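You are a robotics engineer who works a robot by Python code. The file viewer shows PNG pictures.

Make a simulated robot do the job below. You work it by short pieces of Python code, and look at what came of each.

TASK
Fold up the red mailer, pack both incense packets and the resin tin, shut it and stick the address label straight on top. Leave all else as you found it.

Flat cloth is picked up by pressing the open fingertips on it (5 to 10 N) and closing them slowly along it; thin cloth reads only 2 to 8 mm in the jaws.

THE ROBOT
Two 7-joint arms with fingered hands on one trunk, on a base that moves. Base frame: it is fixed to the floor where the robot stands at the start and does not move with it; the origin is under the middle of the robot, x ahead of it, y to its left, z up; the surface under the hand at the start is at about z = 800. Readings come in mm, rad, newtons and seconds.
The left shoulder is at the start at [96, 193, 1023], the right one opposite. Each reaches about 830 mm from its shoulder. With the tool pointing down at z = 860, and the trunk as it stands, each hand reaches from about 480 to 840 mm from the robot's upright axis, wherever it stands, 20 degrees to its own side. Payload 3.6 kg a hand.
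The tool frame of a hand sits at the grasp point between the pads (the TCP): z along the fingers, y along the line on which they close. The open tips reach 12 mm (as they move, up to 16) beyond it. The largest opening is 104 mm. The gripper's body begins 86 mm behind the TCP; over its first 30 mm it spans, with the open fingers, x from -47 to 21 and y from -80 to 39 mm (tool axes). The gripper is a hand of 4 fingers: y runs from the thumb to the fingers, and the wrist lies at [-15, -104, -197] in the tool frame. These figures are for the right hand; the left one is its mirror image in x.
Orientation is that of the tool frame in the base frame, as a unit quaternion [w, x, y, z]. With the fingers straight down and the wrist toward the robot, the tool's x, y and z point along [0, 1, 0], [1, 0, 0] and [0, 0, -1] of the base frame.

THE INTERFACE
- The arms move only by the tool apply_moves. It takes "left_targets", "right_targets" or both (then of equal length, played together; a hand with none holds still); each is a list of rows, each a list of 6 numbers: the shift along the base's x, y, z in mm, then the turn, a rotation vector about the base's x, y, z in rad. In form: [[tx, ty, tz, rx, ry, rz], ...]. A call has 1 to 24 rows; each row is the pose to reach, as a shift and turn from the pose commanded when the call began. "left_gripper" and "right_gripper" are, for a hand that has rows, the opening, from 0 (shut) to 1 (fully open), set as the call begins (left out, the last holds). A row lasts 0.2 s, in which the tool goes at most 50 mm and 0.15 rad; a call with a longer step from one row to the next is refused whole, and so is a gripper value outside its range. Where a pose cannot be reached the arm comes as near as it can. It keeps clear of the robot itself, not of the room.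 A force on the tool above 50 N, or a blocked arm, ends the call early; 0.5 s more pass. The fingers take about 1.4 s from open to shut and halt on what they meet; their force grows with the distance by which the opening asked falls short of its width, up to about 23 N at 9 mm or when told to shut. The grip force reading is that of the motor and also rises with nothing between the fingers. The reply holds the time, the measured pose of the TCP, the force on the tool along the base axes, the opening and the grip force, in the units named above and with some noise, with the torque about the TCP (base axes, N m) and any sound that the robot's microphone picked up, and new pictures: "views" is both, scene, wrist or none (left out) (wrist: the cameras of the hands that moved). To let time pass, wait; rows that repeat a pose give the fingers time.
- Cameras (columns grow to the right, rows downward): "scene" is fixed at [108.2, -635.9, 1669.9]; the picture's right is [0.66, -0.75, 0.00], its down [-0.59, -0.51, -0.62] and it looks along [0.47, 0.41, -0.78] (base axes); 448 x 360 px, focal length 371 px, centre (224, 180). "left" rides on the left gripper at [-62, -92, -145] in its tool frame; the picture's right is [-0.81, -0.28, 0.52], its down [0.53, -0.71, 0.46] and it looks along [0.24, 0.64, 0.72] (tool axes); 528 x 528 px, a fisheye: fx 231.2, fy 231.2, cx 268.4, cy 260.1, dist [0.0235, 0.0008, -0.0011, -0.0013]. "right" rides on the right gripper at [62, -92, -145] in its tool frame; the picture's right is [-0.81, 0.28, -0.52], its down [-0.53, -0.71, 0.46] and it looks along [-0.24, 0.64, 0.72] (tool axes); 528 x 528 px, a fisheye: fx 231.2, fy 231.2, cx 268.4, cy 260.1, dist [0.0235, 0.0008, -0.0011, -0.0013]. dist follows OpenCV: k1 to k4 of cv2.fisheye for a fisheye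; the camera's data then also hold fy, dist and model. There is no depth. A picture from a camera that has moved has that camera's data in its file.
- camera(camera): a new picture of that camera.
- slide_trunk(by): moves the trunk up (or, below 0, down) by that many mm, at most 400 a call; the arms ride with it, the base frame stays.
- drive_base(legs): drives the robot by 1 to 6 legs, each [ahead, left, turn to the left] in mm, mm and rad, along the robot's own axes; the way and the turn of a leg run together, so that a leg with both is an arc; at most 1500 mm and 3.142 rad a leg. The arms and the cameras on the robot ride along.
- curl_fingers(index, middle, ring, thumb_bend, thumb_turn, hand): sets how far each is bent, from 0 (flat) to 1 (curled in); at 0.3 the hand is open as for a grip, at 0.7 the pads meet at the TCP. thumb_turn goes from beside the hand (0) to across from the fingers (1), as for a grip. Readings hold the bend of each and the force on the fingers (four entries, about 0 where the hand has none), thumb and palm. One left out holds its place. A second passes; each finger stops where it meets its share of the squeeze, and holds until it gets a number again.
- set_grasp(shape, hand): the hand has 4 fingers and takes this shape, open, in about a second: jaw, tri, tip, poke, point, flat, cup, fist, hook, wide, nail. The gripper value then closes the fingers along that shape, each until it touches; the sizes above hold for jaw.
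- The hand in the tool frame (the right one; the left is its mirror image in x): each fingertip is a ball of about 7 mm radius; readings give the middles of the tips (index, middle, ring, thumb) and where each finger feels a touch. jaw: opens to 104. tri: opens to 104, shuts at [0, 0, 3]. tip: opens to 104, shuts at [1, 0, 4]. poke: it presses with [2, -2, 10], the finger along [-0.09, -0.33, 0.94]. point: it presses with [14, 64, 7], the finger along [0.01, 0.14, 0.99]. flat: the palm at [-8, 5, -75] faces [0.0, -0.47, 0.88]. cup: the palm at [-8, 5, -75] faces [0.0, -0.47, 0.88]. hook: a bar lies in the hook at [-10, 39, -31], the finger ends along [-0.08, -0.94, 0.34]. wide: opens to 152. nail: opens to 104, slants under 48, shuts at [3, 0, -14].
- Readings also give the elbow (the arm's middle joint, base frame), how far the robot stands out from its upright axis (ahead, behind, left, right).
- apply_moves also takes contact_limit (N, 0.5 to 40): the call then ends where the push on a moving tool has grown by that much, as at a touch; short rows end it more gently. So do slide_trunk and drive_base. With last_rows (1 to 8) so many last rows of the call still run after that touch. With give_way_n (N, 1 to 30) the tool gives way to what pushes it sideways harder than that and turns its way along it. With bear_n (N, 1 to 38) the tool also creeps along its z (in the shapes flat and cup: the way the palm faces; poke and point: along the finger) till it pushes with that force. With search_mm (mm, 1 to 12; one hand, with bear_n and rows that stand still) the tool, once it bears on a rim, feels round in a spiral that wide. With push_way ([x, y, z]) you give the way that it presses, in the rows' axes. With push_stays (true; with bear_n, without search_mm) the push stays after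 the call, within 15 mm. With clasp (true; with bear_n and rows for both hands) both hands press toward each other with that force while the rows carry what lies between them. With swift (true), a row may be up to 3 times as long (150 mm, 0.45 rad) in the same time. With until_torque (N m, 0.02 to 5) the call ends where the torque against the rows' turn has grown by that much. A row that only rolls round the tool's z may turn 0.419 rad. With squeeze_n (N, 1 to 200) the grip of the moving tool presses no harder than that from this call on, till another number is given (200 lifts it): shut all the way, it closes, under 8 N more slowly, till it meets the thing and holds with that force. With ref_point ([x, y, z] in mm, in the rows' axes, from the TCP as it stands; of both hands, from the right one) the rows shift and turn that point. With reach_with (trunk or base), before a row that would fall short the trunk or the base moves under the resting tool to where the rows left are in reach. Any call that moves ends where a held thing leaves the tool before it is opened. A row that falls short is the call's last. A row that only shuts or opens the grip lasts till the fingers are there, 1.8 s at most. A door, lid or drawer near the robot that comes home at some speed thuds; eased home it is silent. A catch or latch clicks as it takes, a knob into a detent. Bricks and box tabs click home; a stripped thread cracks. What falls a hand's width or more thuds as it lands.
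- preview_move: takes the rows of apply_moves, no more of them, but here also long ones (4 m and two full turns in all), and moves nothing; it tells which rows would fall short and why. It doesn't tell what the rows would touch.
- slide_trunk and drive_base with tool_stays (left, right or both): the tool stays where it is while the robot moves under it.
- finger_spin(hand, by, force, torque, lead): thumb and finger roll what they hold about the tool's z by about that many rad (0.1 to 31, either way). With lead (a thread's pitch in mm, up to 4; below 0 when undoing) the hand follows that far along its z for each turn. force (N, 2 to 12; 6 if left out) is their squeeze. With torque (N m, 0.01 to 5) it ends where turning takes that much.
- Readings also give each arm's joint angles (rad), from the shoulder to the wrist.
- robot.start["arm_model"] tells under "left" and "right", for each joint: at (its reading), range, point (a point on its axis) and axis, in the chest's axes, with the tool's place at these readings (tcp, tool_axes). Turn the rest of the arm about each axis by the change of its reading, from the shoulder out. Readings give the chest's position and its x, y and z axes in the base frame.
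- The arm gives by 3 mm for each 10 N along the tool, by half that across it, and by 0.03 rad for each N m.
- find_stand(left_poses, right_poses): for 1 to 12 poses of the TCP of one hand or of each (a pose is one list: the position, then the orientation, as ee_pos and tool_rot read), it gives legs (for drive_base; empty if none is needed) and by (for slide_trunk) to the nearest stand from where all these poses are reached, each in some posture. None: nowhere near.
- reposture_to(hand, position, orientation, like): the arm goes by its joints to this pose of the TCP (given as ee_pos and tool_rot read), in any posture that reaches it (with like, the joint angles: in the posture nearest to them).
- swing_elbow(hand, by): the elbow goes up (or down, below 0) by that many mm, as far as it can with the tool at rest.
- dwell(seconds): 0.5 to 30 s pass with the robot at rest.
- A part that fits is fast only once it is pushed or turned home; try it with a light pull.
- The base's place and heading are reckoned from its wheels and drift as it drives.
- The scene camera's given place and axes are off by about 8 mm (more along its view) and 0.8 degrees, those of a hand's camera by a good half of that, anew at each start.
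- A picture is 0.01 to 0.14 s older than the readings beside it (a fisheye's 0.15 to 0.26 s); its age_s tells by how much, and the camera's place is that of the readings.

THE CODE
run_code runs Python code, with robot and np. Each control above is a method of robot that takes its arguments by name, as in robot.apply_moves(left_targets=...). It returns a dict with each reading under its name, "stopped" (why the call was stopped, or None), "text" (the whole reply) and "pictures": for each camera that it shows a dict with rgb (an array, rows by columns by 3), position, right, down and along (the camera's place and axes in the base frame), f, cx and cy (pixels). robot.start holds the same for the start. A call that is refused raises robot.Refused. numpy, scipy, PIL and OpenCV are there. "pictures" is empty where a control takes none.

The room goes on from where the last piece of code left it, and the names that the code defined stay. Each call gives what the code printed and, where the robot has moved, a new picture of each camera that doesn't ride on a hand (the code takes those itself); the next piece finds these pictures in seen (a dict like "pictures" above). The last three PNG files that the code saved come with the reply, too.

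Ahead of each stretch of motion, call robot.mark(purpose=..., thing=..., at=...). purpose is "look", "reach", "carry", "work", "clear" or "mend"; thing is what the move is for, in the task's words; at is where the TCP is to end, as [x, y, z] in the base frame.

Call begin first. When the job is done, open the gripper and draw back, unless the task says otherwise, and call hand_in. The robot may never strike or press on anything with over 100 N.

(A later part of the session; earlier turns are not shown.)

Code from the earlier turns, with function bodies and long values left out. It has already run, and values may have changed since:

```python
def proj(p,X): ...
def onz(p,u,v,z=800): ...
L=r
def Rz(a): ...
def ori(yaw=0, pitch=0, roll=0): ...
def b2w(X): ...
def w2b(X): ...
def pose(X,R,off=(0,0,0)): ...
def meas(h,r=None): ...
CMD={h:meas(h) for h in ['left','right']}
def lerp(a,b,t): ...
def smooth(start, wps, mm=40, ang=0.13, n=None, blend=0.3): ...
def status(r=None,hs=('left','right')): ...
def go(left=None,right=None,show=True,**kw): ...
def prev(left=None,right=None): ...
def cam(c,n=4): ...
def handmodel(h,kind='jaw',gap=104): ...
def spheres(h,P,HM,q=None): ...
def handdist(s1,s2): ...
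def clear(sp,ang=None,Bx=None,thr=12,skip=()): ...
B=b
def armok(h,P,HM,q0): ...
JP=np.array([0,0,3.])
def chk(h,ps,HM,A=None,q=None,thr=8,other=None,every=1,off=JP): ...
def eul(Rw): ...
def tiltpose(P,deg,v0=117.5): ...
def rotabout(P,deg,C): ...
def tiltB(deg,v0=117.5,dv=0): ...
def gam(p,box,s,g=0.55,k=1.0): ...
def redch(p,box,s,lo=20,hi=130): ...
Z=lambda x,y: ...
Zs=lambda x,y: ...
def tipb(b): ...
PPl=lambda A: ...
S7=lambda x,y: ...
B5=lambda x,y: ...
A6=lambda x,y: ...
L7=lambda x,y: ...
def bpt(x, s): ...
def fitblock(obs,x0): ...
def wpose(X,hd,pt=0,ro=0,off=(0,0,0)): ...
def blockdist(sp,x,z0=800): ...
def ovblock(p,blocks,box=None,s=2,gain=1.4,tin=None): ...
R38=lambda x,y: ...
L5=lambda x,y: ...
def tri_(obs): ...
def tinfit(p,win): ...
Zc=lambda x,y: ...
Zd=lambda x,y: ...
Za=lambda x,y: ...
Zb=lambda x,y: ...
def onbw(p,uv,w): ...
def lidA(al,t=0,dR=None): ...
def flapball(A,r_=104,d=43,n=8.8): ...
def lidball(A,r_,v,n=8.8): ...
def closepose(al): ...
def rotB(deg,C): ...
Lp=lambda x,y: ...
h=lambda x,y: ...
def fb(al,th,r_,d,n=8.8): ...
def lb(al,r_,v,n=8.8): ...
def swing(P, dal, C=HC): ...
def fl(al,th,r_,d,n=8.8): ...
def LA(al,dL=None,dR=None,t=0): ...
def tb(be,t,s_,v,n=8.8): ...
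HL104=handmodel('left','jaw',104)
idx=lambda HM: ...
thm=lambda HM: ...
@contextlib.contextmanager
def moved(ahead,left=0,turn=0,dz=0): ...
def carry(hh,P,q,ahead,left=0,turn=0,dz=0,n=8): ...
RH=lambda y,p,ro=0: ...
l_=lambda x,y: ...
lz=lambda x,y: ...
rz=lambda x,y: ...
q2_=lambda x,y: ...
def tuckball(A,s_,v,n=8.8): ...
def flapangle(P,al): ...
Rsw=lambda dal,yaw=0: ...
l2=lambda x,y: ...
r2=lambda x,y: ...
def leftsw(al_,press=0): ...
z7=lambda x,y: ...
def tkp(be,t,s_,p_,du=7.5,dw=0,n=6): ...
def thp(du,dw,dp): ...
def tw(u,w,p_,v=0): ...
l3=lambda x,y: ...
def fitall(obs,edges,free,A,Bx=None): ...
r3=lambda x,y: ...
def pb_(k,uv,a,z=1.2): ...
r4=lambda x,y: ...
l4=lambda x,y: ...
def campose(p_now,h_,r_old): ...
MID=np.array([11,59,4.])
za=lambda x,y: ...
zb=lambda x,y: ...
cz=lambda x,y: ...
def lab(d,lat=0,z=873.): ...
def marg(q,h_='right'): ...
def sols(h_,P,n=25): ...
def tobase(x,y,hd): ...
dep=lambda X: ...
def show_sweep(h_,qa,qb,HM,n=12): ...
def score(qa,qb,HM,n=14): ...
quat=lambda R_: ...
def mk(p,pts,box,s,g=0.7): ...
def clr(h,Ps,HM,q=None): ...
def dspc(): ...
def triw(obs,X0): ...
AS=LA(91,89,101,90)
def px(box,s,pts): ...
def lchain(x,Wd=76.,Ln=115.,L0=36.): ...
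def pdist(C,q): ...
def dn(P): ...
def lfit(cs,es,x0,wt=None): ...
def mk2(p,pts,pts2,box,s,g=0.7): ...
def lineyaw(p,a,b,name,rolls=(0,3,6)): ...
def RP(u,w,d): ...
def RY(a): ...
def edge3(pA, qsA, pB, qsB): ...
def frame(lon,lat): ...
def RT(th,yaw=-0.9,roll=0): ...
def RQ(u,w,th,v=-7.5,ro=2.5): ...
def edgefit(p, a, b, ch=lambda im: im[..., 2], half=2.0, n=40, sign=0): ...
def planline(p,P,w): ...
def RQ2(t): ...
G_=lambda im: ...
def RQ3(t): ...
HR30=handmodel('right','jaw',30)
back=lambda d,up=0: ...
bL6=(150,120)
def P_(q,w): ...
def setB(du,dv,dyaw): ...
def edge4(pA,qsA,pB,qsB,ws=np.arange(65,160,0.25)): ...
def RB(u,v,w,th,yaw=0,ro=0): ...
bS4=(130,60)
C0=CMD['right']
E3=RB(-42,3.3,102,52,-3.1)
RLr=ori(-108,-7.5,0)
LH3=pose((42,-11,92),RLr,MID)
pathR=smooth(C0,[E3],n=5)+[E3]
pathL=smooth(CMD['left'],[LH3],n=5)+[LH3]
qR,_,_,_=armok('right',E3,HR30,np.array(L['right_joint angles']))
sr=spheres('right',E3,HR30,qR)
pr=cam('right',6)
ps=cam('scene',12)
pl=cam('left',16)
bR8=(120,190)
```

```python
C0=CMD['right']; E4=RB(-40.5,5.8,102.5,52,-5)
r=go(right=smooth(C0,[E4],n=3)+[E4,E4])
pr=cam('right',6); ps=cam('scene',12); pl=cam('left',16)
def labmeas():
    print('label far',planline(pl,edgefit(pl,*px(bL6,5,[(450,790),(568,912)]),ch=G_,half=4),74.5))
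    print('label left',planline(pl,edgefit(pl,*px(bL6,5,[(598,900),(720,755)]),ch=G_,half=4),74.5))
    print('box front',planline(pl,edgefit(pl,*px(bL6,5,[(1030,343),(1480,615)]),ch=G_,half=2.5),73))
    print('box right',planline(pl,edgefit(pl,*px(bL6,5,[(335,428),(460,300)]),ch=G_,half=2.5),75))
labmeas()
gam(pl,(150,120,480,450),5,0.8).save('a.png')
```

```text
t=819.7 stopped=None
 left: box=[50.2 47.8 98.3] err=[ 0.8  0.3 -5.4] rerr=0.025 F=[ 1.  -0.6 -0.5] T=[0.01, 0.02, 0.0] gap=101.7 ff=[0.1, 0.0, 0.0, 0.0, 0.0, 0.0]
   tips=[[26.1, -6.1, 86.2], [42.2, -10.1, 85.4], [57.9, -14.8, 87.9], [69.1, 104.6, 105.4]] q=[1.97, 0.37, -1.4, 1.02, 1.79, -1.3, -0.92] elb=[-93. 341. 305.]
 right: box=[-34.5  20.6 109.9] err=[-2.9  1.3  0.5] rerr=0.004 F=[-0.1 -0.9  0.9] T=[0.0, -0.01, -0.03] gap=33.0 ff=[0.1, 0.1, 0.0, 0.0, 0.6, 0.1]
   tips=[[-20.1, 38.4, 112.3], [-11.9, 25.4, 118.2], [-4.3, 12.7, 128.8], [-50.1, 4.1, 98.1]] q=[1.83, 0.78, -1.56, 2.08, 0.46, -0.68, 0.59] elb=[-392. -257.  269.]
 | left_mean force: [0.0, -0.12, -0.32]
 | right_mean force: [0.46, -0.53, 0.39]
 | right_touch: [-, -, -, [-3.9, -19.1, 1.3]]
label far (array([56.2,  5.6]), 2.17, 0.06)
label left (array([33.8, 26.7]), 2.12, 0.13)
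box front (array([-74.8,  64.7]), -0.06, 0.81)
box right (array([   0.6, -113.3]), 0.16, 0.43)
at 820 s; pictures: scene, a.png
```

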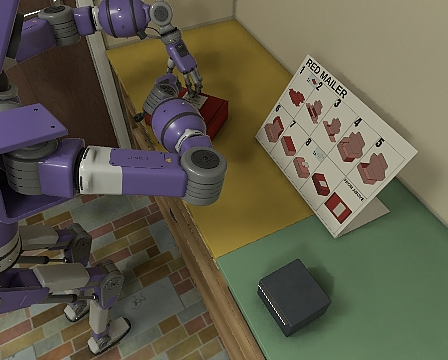

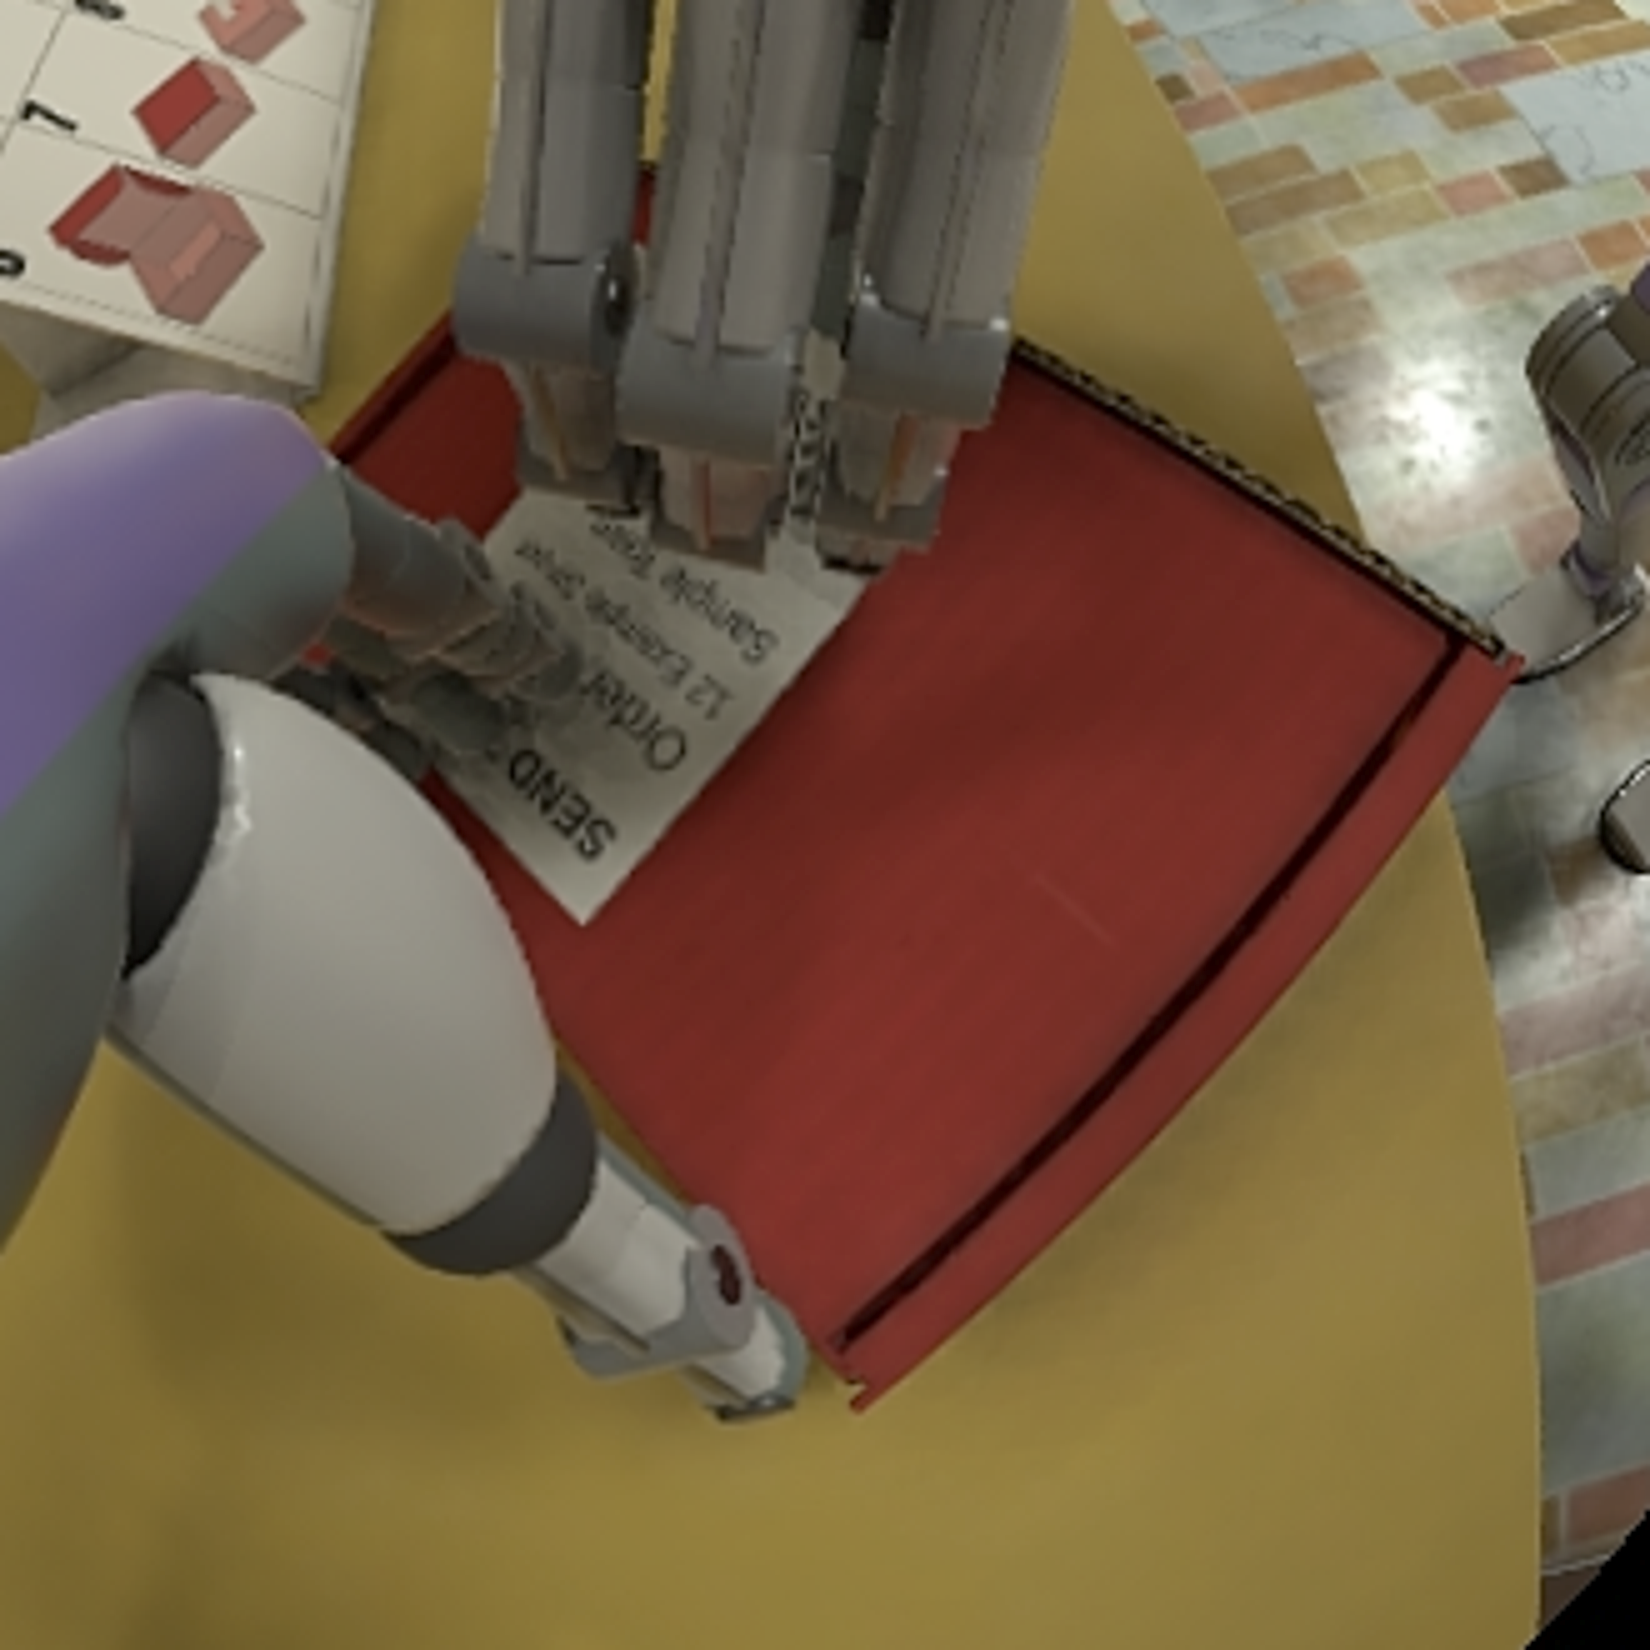

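```python
robot.mark(purpose='work',thing='address label',at=[float(x) for x in (meas('left')[0]-[0,0,4]).round(0)])
r=go(left=[CMD['left']]*7,bear_n=9,push_stays=True)
pr=cam('right',6); pl=cam('left',12)
gam(pl,(150,120,480,450),5,0.8).save('a.png')
gam(pr,(120,190,360,420),5,0.55).save('b.png')
```

```text
t=821.3 stopped=None
 left: box=[50.6 47.7 93.3] err=[0. 0. 0.] rerr=0.000 F=[0.1 0.9 9.4] T=[-0.53, -0.13, -0.03] gap=101.6 ff=[0.1, 9.5, 0.0, 0.0, 0.1, 0.0]
   tips=[[26.4, -6.5, 82.7], [42.6, -10.5, 82.0], [58.2, -15.2, 84.6], [69.5, 104.6, 98.8]] q=[1.95, 0.38, -1.39, 1.03, 1.79, -1.28, -0.93] elb=[-90. 346. 297.]
 right: box=[-35.5  20.2 112. ] err=[-3.9  1.   2.6] rerr=0.002 F=[0.1 0.7 0.6] T=[-0.04, 0.05, -0.01] gap=30.4 ff=[0.0, 0.0, 0.0, 0.0, 0.1, 0.0]
   tips=[[-21.1, 38.1, 114.4], [-12.9, 25.0, 120.3], [-5.3, 12.4, 131.0], [-50.1, 4.0, 99.9]] q=[1.83, 0.78, -1.56, 2.08, 0.46, -0.68, 0.59] elb=[-392. -257.  269.]
 | left_mean force: [-0.28, 0.46, 5.52]
 | left_still pressing with: 9
 | left_touch: [-, [13.8, 60.7, 11.0], -, -]
 | right_mean force: [0.9, -0.37, -0.55]
at 821 s; pictures: scene, a.png, b.png
```

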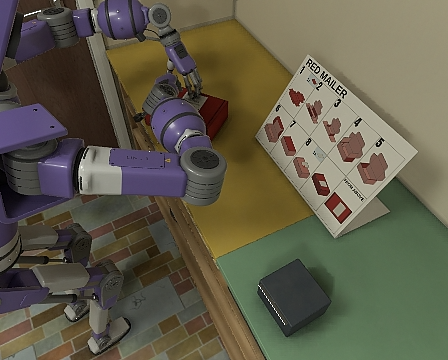

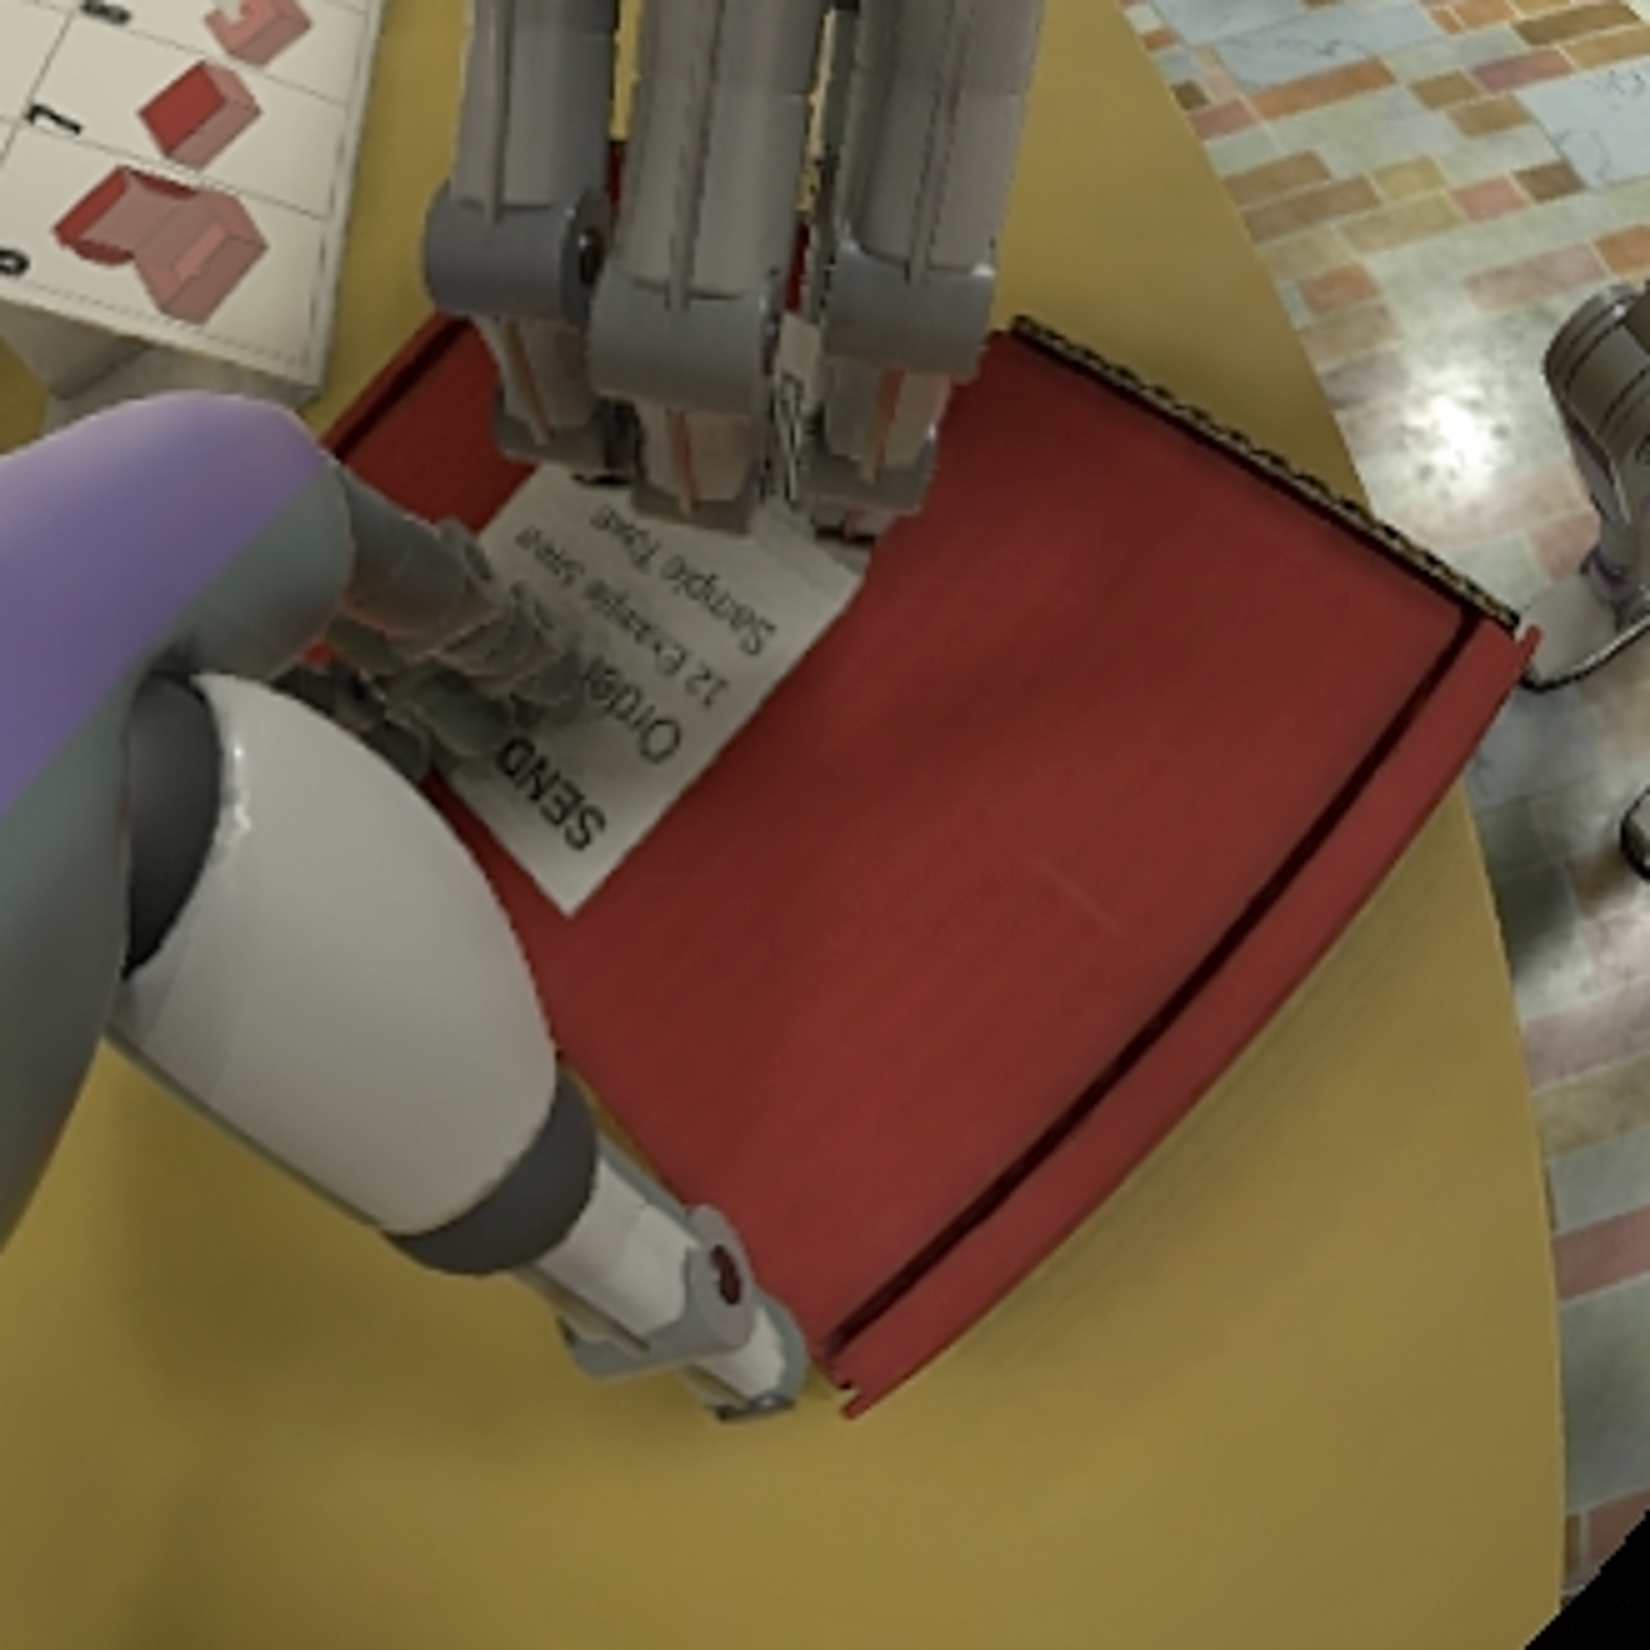

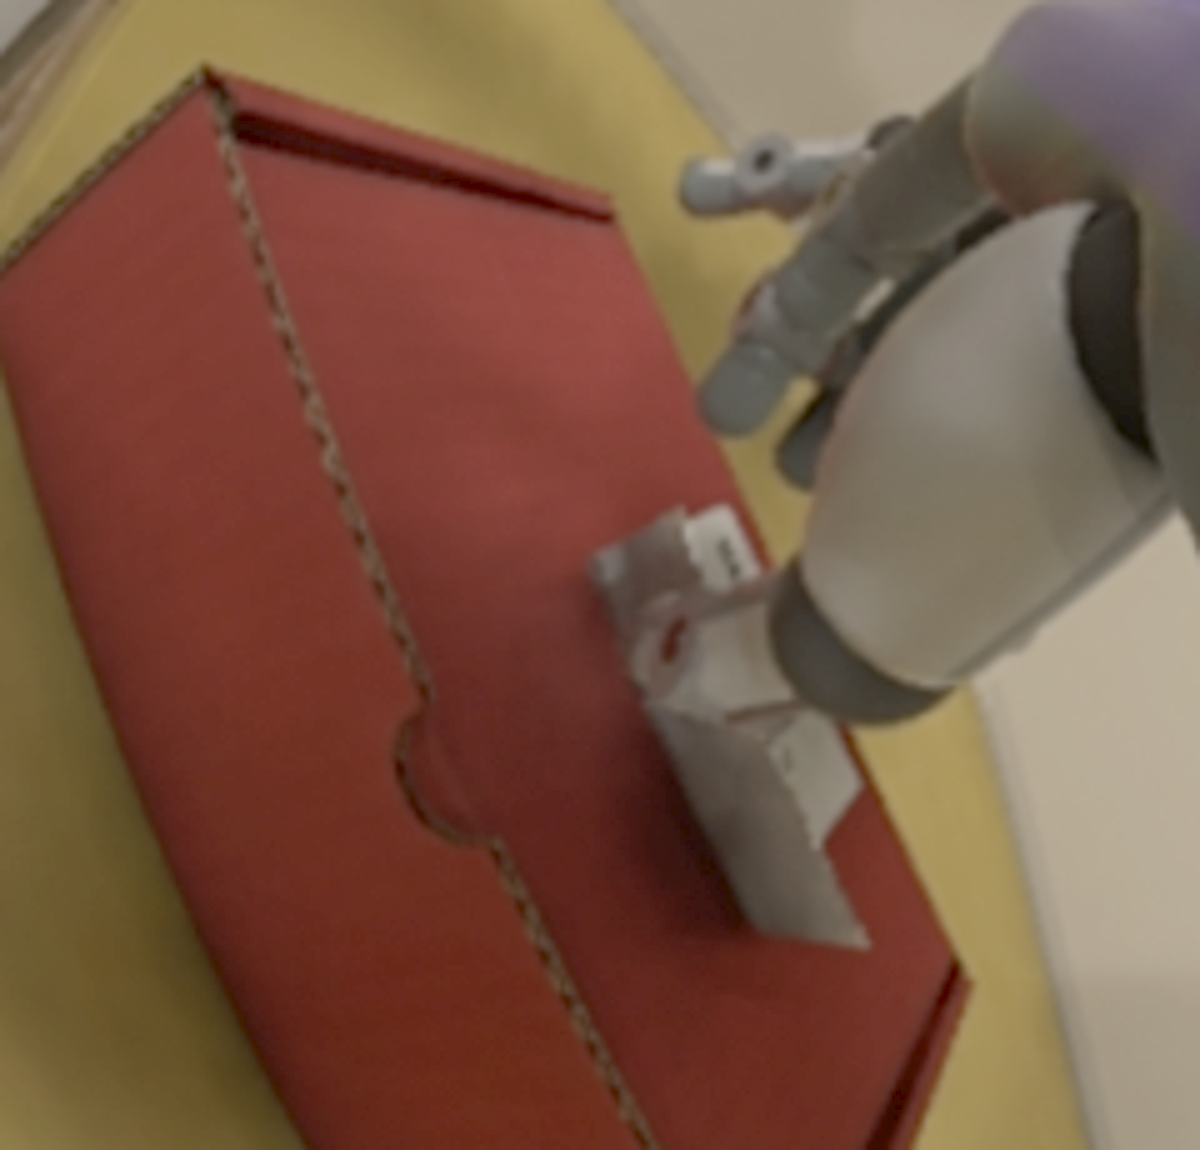

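```python
C0=CMD['right']
def shf(P,d): return (P[0]+Rz(B[3])@np.array(d,float),P[1])
rows_=[shf(C0,d) for d in [(-1.5,0,-1),(-3,0,-2),(-5,-0.2,-3),(-7.5,-0.3,-4),(-10.5,-0.4,-5),(-14,-0.5,-5.5),(-19,-0.7,-5.5)]]
robot.mark(purpose='clear',thing='address label',at=[float(x) for x in rows_[-1][0].round(0)])
r=go(right=rows_,contact_limit=4)
pr=cam('right',6); pl=cam('left',12)
gam(pl,(150,120,480,450),5,0.8).save('a.png')
gam(pr,(120,190,360,420),5,0.55).save('b.png')
```

```text
t=823.2 stopped=None
 left: box=[50.5 47.8 93.7] err=[-0.1  0.1  0.4] rerr=0.000 F=[-0.3  3.3 10.1] T=[-0.54, -0.08, -0.08] gap=102.5 ff=[0.0, 9.7, 0.0, 0.1, 0.0, 0.0]
   tips=[[26.4, -6.4, 83.1], [42.5, -10.4, 82.4], [58.1, -15.1, 85.0], [69.4, 104.7, 99.2]] q=[1.95, 0.38, -1.39, 1.03, 1.79, -1.28, -0.94] elb=[-90. 346. 297.]
 right: box=[-54.2  21.  104.4] err=[-3.6  2.4  0.5] rerr=0.002 F=[ 0.5  0.4 -1. ] T=[-0.01, 0.01, 0.02] gap=28.3 ff=[0.1, 0.0, 0.0, 0.0, 0.0, 0.1]
   tips=[[-39.8, 38.9, 106.9], [-31.6, 25.8, 112.7], [-24.1, 13.1, 123.4], [-68.9, 6.6, 93.0]] q=[1.79, 0.82, -1.55, 2.14, 0.42, -0.7, 0.61] elb=[-406. -263.  268.]
 | left_still pressing with: 9
 | left_touch: [-, [13.4, 60.8, 12.2], -, -]
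at 823 s; pictures: scene, a.png, b.png
```

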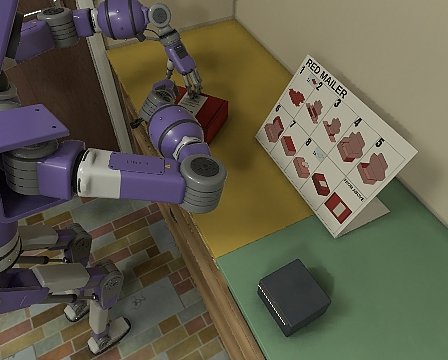

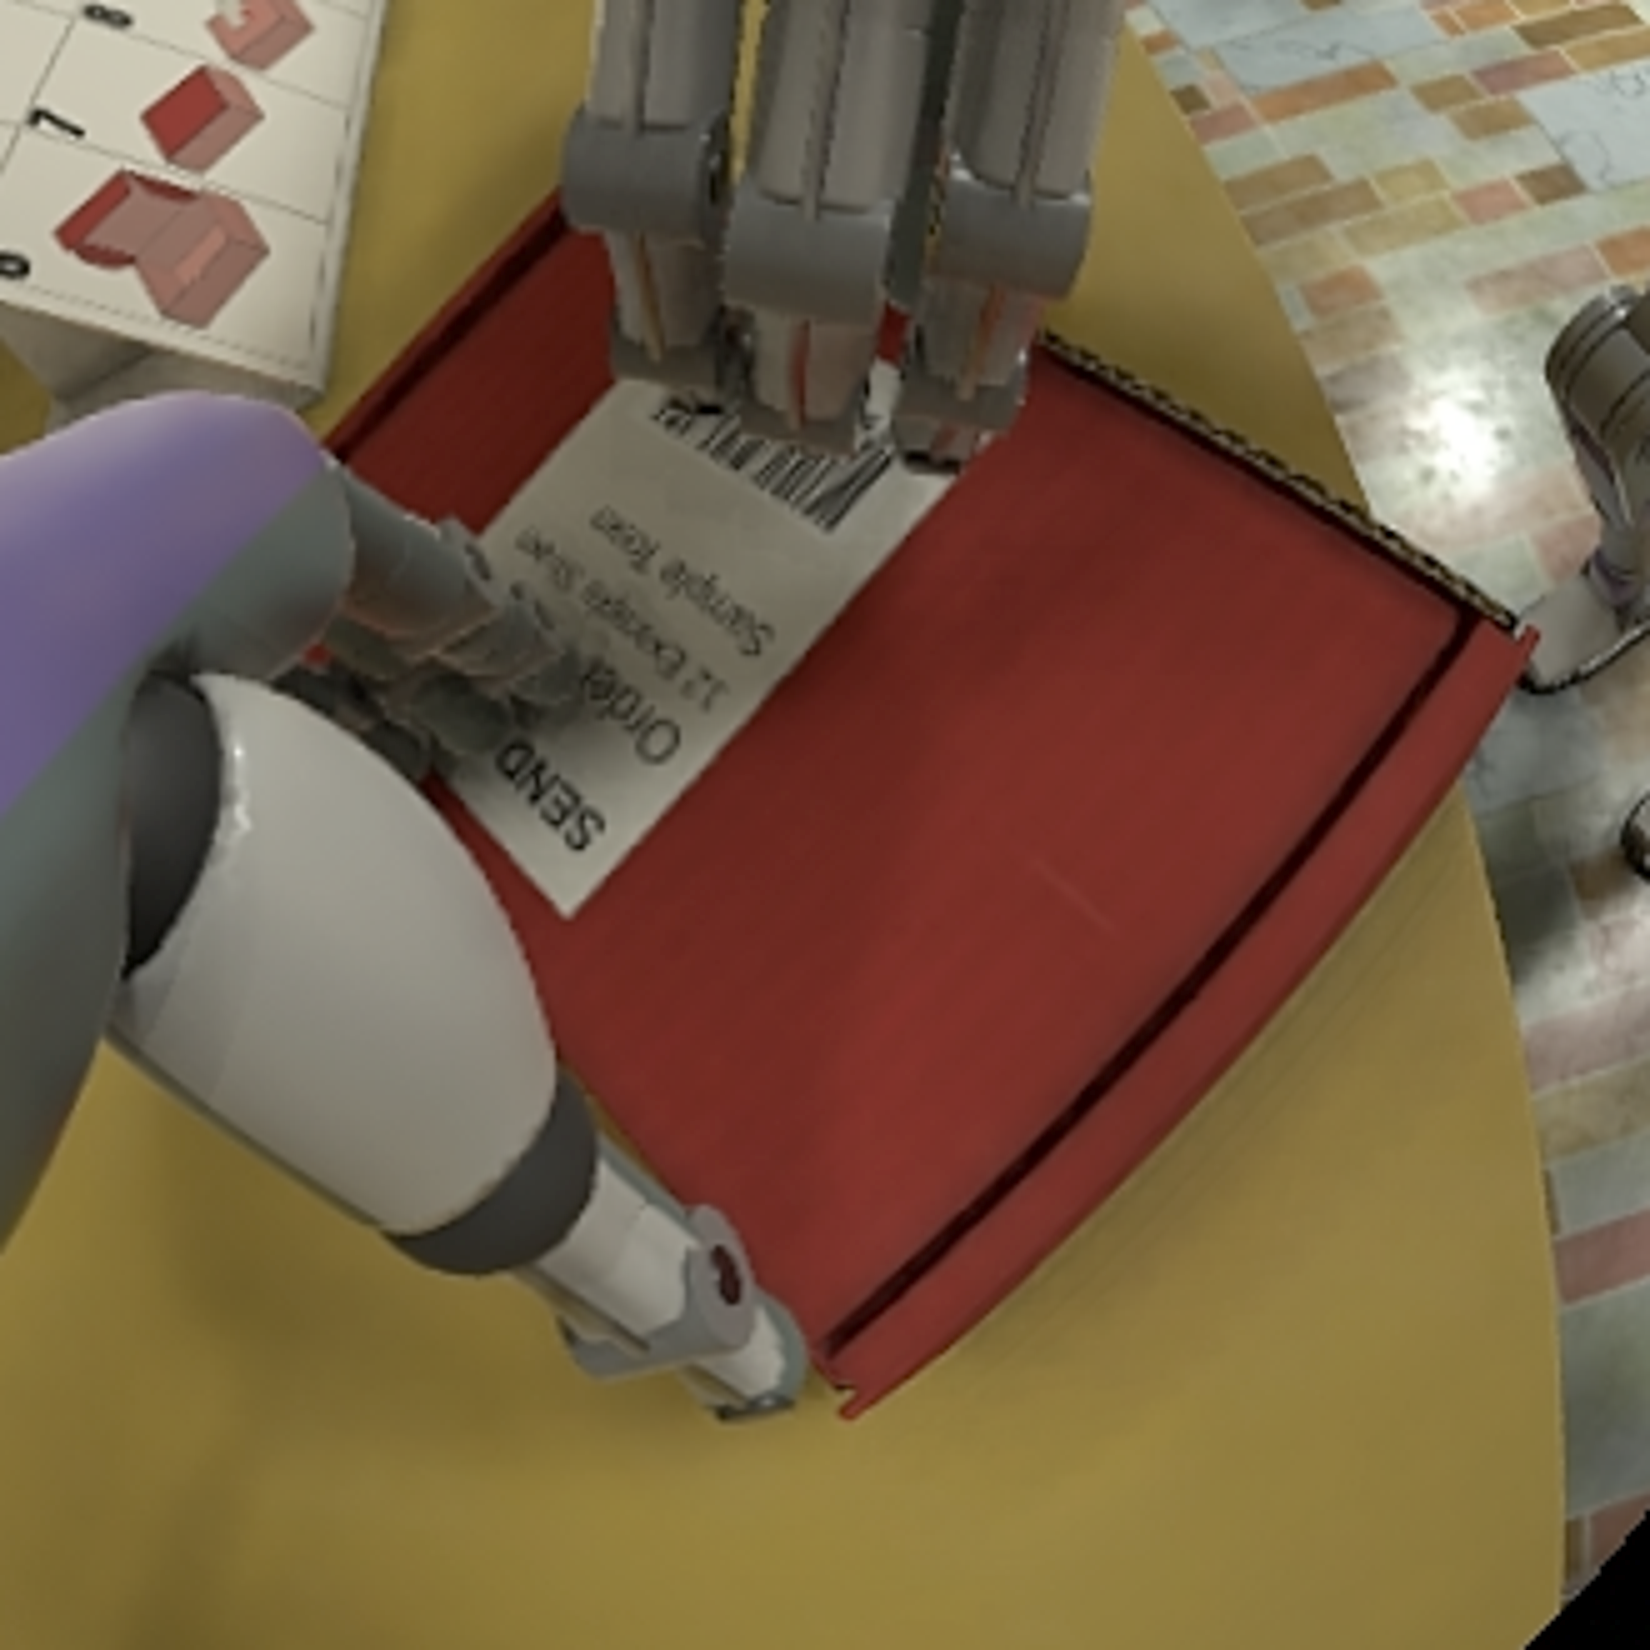

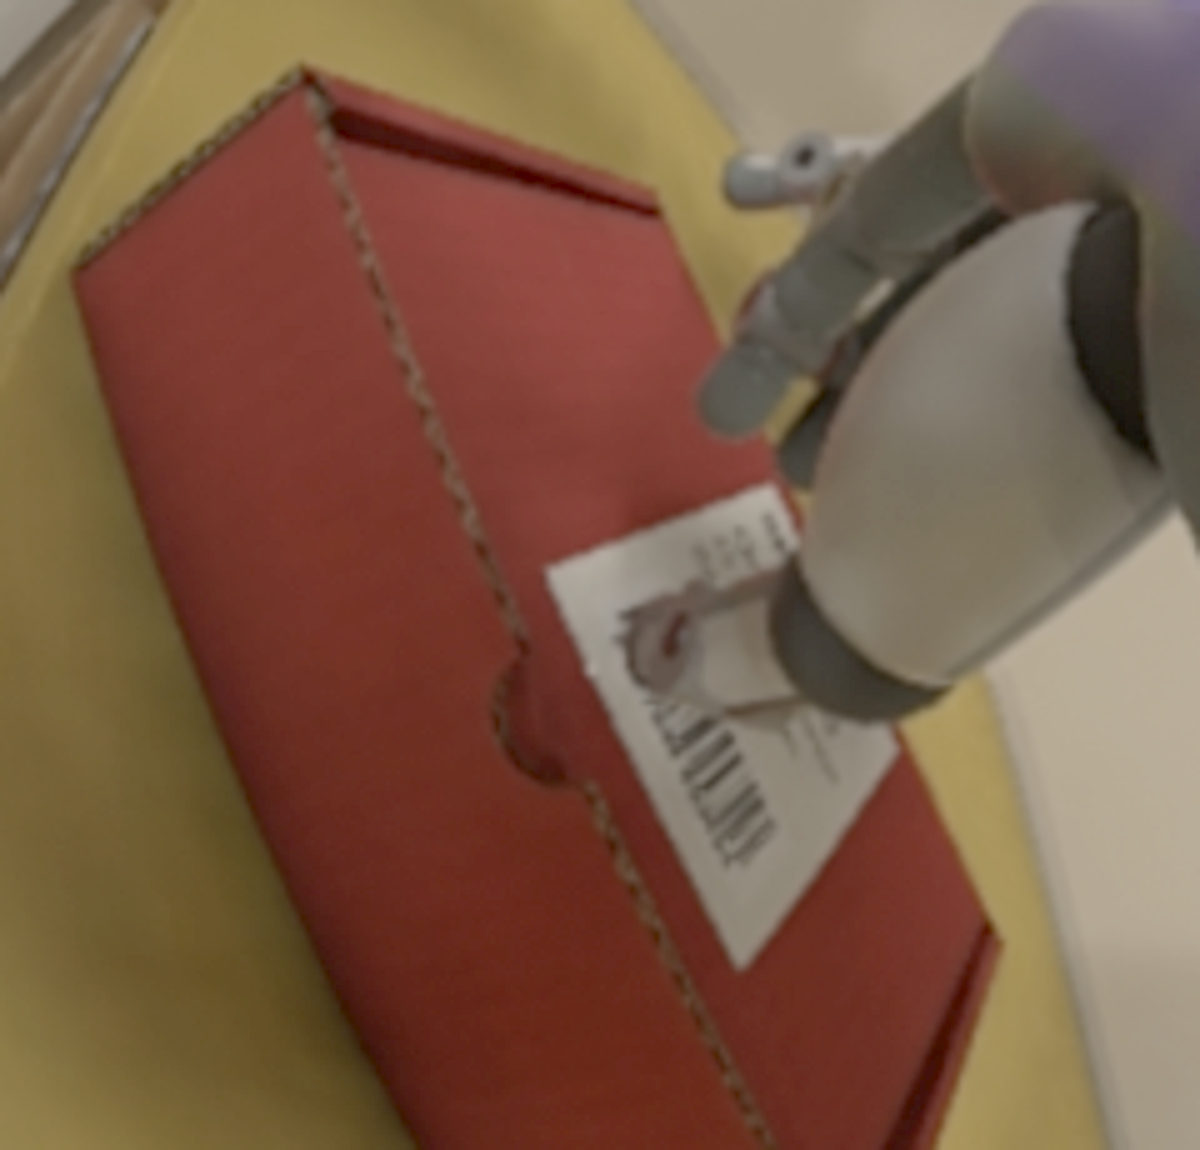

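```python
print('label far',planline(pl,edgefit(pl,*px(bL6,5,[(445,782),(558,905)]),ch=G_,half=3),74.5))
print('label left',planline(pl,edgefit(pl,*px(bL6,5,[(585,900),(940,492)]),ch=G_,half=4),73))
print('box front',planline(pl,edgefit(pl,*px(bL6,5,[(1060,335),(1500,603)]),ch=G_,half=2.5),73))
print('box right',planline(pl,edgefit(pl,*px(bL6,5,[(335,428),(550,202)]),ch=G_,half=2.5),75))
print('corners',P_((1540,632),76),P_((848,1420),76))
for nm,q in [('NL',(543,570)),('NR',(742,972)),('FL',(772,483))]: print(nm,w2b(onz(pr,*px(bR8,5,[q])[0],872)).round(1))
HR10=handmodel('right','jaw',10); FT=np.array([-2.5,12,4.])
C0=CMD['right']; RS=ori(0,52,0)
ST0=pose((-96,-14,52),RS,FT); ST1=pose((-80,-14,50),RS,FT)
mid1=(shf(C0,(-42,-8,8))[0],lerp(C0,ST0,0.25)[1]); mid2=pose((-108,-8,84),Rz(-B[3])@lerp(C0,ST0,0.7)[1],FT)
pth=smooth(C0,[mid1,mid2,ST0],mm=22,ang=0.12); print(len(pth))
q=chk('right',pth+[ST1],[HR30]*4+[HR10]*(len(pth)-3),AS,thr=14); clr('right',pth[-4:]+[ST1],HR10)
RLs=ori(-92,-8,0)
for v in (-40,-15,10):
    PLf=pose((-42,v,79),RLs,MID); qL,e,dh,dw=armok('left',PLf,HL104,np.array(L['left_joint angles'])); print(v,handdist(spheres('right',ST1,HR10,q),spheres('left',PLf,HL104,qL)),round(e),round(dh))
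prev(right=pth+[ST1])
```

```text
label far (array([55.7,  7.1]), 1.36, 0.09)
label left (array([ 5.6, 26.7]), 0.5, 0.12)
box front (array([-75.9,  69.9]), -0.21, 0.78)
box right (array([ -16.1, -113. ]), -0.78, 0.37)
corners [-74.6 119.3  76. ] [ 72.2 118.1  76. ]
NL [-62.9  24.9  72. ]
NR [-60.4 -49.8  72. ]
FL [60.6 29.1 72. ]
7
  0 [-69.  15. 105.] e 0 [ 1.7  0.9 -1.5  2.2  0.3 -0.7  0.7]   
  1 [-88.  10. 105.] e 0 [ 1.5  0.9 -1.4  2.3  0.1 -0.7  0.9]   
  2 [-100.    4.   97.] e 0 [ 1.4  1.  -1.3  2.3 -0.1 -0.8  1. ]   
  3 [-109.   -2.   86.] e 0 [ 1.2  1.  -1.3  2.3 -0.4 -0.8  1.2]   
  4 [-113.   -7.   74.] e 0 [ 1.1  1.  -1.2  2.3 -0.6 -0.8  1.3]   
  5 [-111.  -10.   59.] e 0 [ 0.9  0.9 -1.2  2.3 -0.8 -0.8  1.5]   
  6 [-104.  -11.   43.] e 0 [ 0.8  0.8 -1.1  2.2 -1.  -0.8  1.6]  index-F:13 middle-F:13 
  7 [-88. -11.  41.] e 0 [ 0.9  0.8 -1.1  2.1 -1.  -0.8  1.6]  index-F:-3 index-lid:11 index-tuck:1 middle-F:-3 middle-lid:4 middle-tuck:1 ring-F:-1 ring-lid:8 ring-tuck:3 thumb-F:13 
0 [633.  51. 889.] e 0 [ 1.2  1.  -1.3  2.3 -0.4 -0.8  1.2] {}
1 [630.  45. 876.] e 0 [ 1.1  1.  -1.2  2.3 -0.6 -0.8  1.3] {}
2 [633.  43. 861.] e 0 [ 0.9  0.9 -1.2  2.3 -0.8 -0.8  1.5] {}
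3 [640.  43. 845.] e 0 [ 0.8  0.8 -1.1  2.2 -1.  -0.8  1.6] {'thumb/ctr': 25}
4 [655.  48. 843.] e 0 [ 0.9  0.8 -1.1  2.1 -0.9 -0.8  1.6] {'thumb/ctr': 23}
-40 (13, 'ring', 'index') 0 185
-15 (12, 'middle', 'index') 0 168
10 (21, 'index', 'index') 0 152
every row is in reach
right fingertips at the last pose, as now bent (base frame): [[666.0, 59.0, 858.0], [671.0, 43.0, 858.0], [674.0, 26.0, 861.0], [641.0, 46.0, 823.0]]
at 823 s; pictures: scene
```

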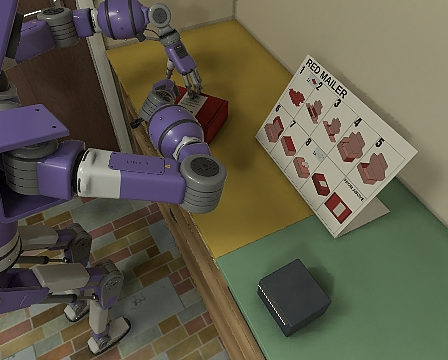

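```python
import inspect
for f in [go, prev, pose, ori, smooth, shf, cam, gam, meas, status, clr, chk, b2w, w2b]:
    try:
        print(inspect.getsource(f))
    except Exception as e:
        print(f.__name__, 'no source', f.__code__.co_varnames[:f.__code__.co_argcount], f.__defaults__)
print(B, MID, FT, JP)
print(len(pth))
for p in pth: print(np.round(w2b(p[0]),1))
```

```text
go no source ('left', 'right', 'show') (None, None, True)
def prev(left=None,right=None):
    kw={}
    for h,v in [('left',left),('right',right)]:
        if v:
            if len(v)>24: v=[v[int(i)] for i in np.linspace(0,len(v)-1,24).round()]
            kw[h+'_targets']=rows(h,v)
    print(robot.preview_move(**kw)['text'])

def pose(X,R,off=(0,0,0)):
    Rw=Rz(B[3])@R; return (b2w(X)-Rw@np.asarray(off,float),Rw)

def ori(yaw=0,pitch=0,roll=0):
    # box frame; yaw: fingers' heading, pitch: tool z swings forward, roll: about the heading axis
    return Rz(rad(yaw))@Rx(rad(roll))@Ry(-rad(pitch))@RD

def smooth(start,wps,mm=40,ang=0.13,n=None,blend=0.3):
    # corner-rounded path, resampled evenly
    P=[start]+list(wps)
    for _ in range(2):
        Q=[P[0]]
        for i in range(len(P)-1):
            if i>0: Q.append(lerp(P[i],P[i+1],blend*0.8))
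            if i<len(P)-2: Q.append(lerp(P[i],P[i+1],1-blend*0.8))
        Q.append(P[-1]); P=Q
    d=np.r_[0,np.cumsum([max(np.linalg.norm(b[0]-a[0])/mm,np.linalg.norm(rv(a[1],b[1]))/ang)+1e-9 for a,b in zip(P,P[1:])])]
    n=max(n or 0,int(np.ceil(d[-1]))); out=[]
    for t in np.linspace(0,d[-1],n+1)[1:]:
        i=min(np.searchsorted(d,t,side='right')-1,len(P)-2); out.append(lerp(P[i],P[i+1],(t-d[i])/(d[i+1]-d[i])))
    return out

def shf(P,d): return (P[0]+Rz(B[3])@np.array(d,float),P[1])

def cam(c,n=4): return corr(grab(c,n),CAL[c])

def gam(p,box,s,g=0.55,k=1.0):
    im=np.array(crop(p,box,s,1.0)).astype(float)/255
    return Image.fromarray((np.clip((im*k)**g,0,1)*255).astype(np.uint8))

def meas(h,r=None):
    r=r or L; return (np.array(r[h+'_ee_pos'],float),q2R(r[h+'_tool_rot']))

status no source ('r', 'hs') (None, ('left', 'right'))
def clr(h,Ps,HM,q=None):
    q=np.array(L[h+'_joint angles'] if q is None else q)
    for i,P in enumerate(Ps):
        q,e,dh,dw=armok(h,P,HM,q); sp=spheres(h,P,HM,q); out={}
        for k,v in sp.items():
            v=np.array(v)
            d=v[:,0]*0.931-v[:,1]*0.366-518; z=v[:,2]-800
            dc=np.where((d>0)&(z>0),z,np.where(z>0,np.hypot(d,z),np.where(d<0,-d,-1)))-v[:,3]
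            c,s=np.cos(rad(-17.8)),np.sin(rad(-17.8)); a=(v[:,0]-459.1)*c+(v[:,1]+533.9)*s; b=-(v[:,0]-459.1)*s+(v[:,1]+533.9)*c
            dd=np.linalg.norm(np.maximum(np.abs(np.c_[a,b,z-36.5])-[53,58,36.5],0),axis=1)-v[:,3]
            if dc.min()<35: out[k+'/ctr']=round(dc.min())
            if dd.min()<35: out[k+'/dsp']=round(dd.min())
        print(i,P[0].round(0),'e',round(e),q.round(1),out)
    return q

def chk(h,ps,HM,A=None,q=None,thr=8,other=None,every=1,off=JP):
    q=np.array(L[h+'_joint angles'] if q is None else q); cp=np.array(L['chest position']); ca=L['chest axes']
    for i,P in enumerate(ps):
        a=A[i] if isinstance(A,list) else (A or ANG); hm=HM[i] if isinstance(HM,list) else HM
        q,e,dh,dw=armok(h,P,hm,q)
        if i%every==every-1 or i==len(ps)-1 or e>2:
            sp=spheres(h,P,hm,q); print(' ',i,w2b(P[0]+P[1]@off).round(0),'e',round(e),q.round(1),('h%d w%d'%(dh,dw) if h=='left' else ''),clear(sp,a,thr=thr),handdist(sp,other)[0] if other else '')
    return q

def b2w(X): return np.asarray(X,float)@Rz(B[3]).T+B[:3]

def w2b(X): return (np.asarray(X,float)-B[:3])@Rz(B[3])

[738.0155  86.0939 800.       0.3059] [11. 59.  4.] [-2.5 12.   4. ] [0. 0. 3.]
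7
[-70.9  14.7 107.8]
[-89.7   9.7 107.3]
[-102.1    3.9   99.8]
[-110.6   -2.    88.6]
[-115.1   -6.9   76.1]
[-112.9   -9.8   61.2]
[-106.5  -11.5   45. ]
at 823 s; pictures: none, as the robot has not moved
```

```python
ps=cam('scene',6); pl=cam('left',4); pr=cam('right',4)
print(type(ps), ps.keys())
c=proj(ps,b2w([0,0,70])); print(c)
from PIL import Image
a=gam(ps,(int(c[0])-70,int(c[1])-70,int(c[0])+70,int(c[1])+70),6,0.8); a.save('s.png')
gam(pl,(0,0,528,528),2,0.7).save('l.png'); gam(pr,(0,0,528,528),2,0.7).save('r.png')
status()
```

```text
<class 'dict'> dict_keys(['position', 'right', 'down', 'along', 'f', 'cx', 'cy', 'age_s', 'rgb'])
[186.0011 104.5883]
t=823.2 stopped=None
 left: box=[50.5 47.8 93.7] err=[-0.1  0.1  0.4] rerr=0.000 F=[-0.3  3.3 10.1] T=[-0.54, -0.08, -0.08] gap=102.5 ff=[0.0, 9.7, 0.0, 0.1, 0.0, 0.0]
   tips=[[26.4, -6.4, 83.1], [42.5, -10.4, 82.4], [58.1, -15.1, 85.0], [69.4, 104.7, 99.2]] q=[1.95, 0.38, -1.39, 1.03, 1.79, -1.28, -0.94] elb=[-90. 346. 297.]
 right: box=[-54.2  21.  104.4] err=[-3.6  2.4  0.5] rerr=0.002 F=[ 0.5  0.4 -1. ] T=[-0.01, 0.01, 0.02] gap=28.3 ff=[0.1, 0.0, 0.0, 0.0, 0.0, 0.1]
   tips=[[-39.8, 38.9, 106.9], [-31.6, 25.8, 112.7], [-24.1, 13.1, 123.4], [-68.9, 6.6, 93.0]] q=[1.79, 0.82, -1.55, 2.14, 0.42, -0.7, 0.61] elb=[-406. -263.  268.]
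 | left_still pressing with: 9
 | left_touch: [-, [13.4, 60.8, 12.2], -, -]
at 823 s; pictures: s.png, l.png, r.png
```

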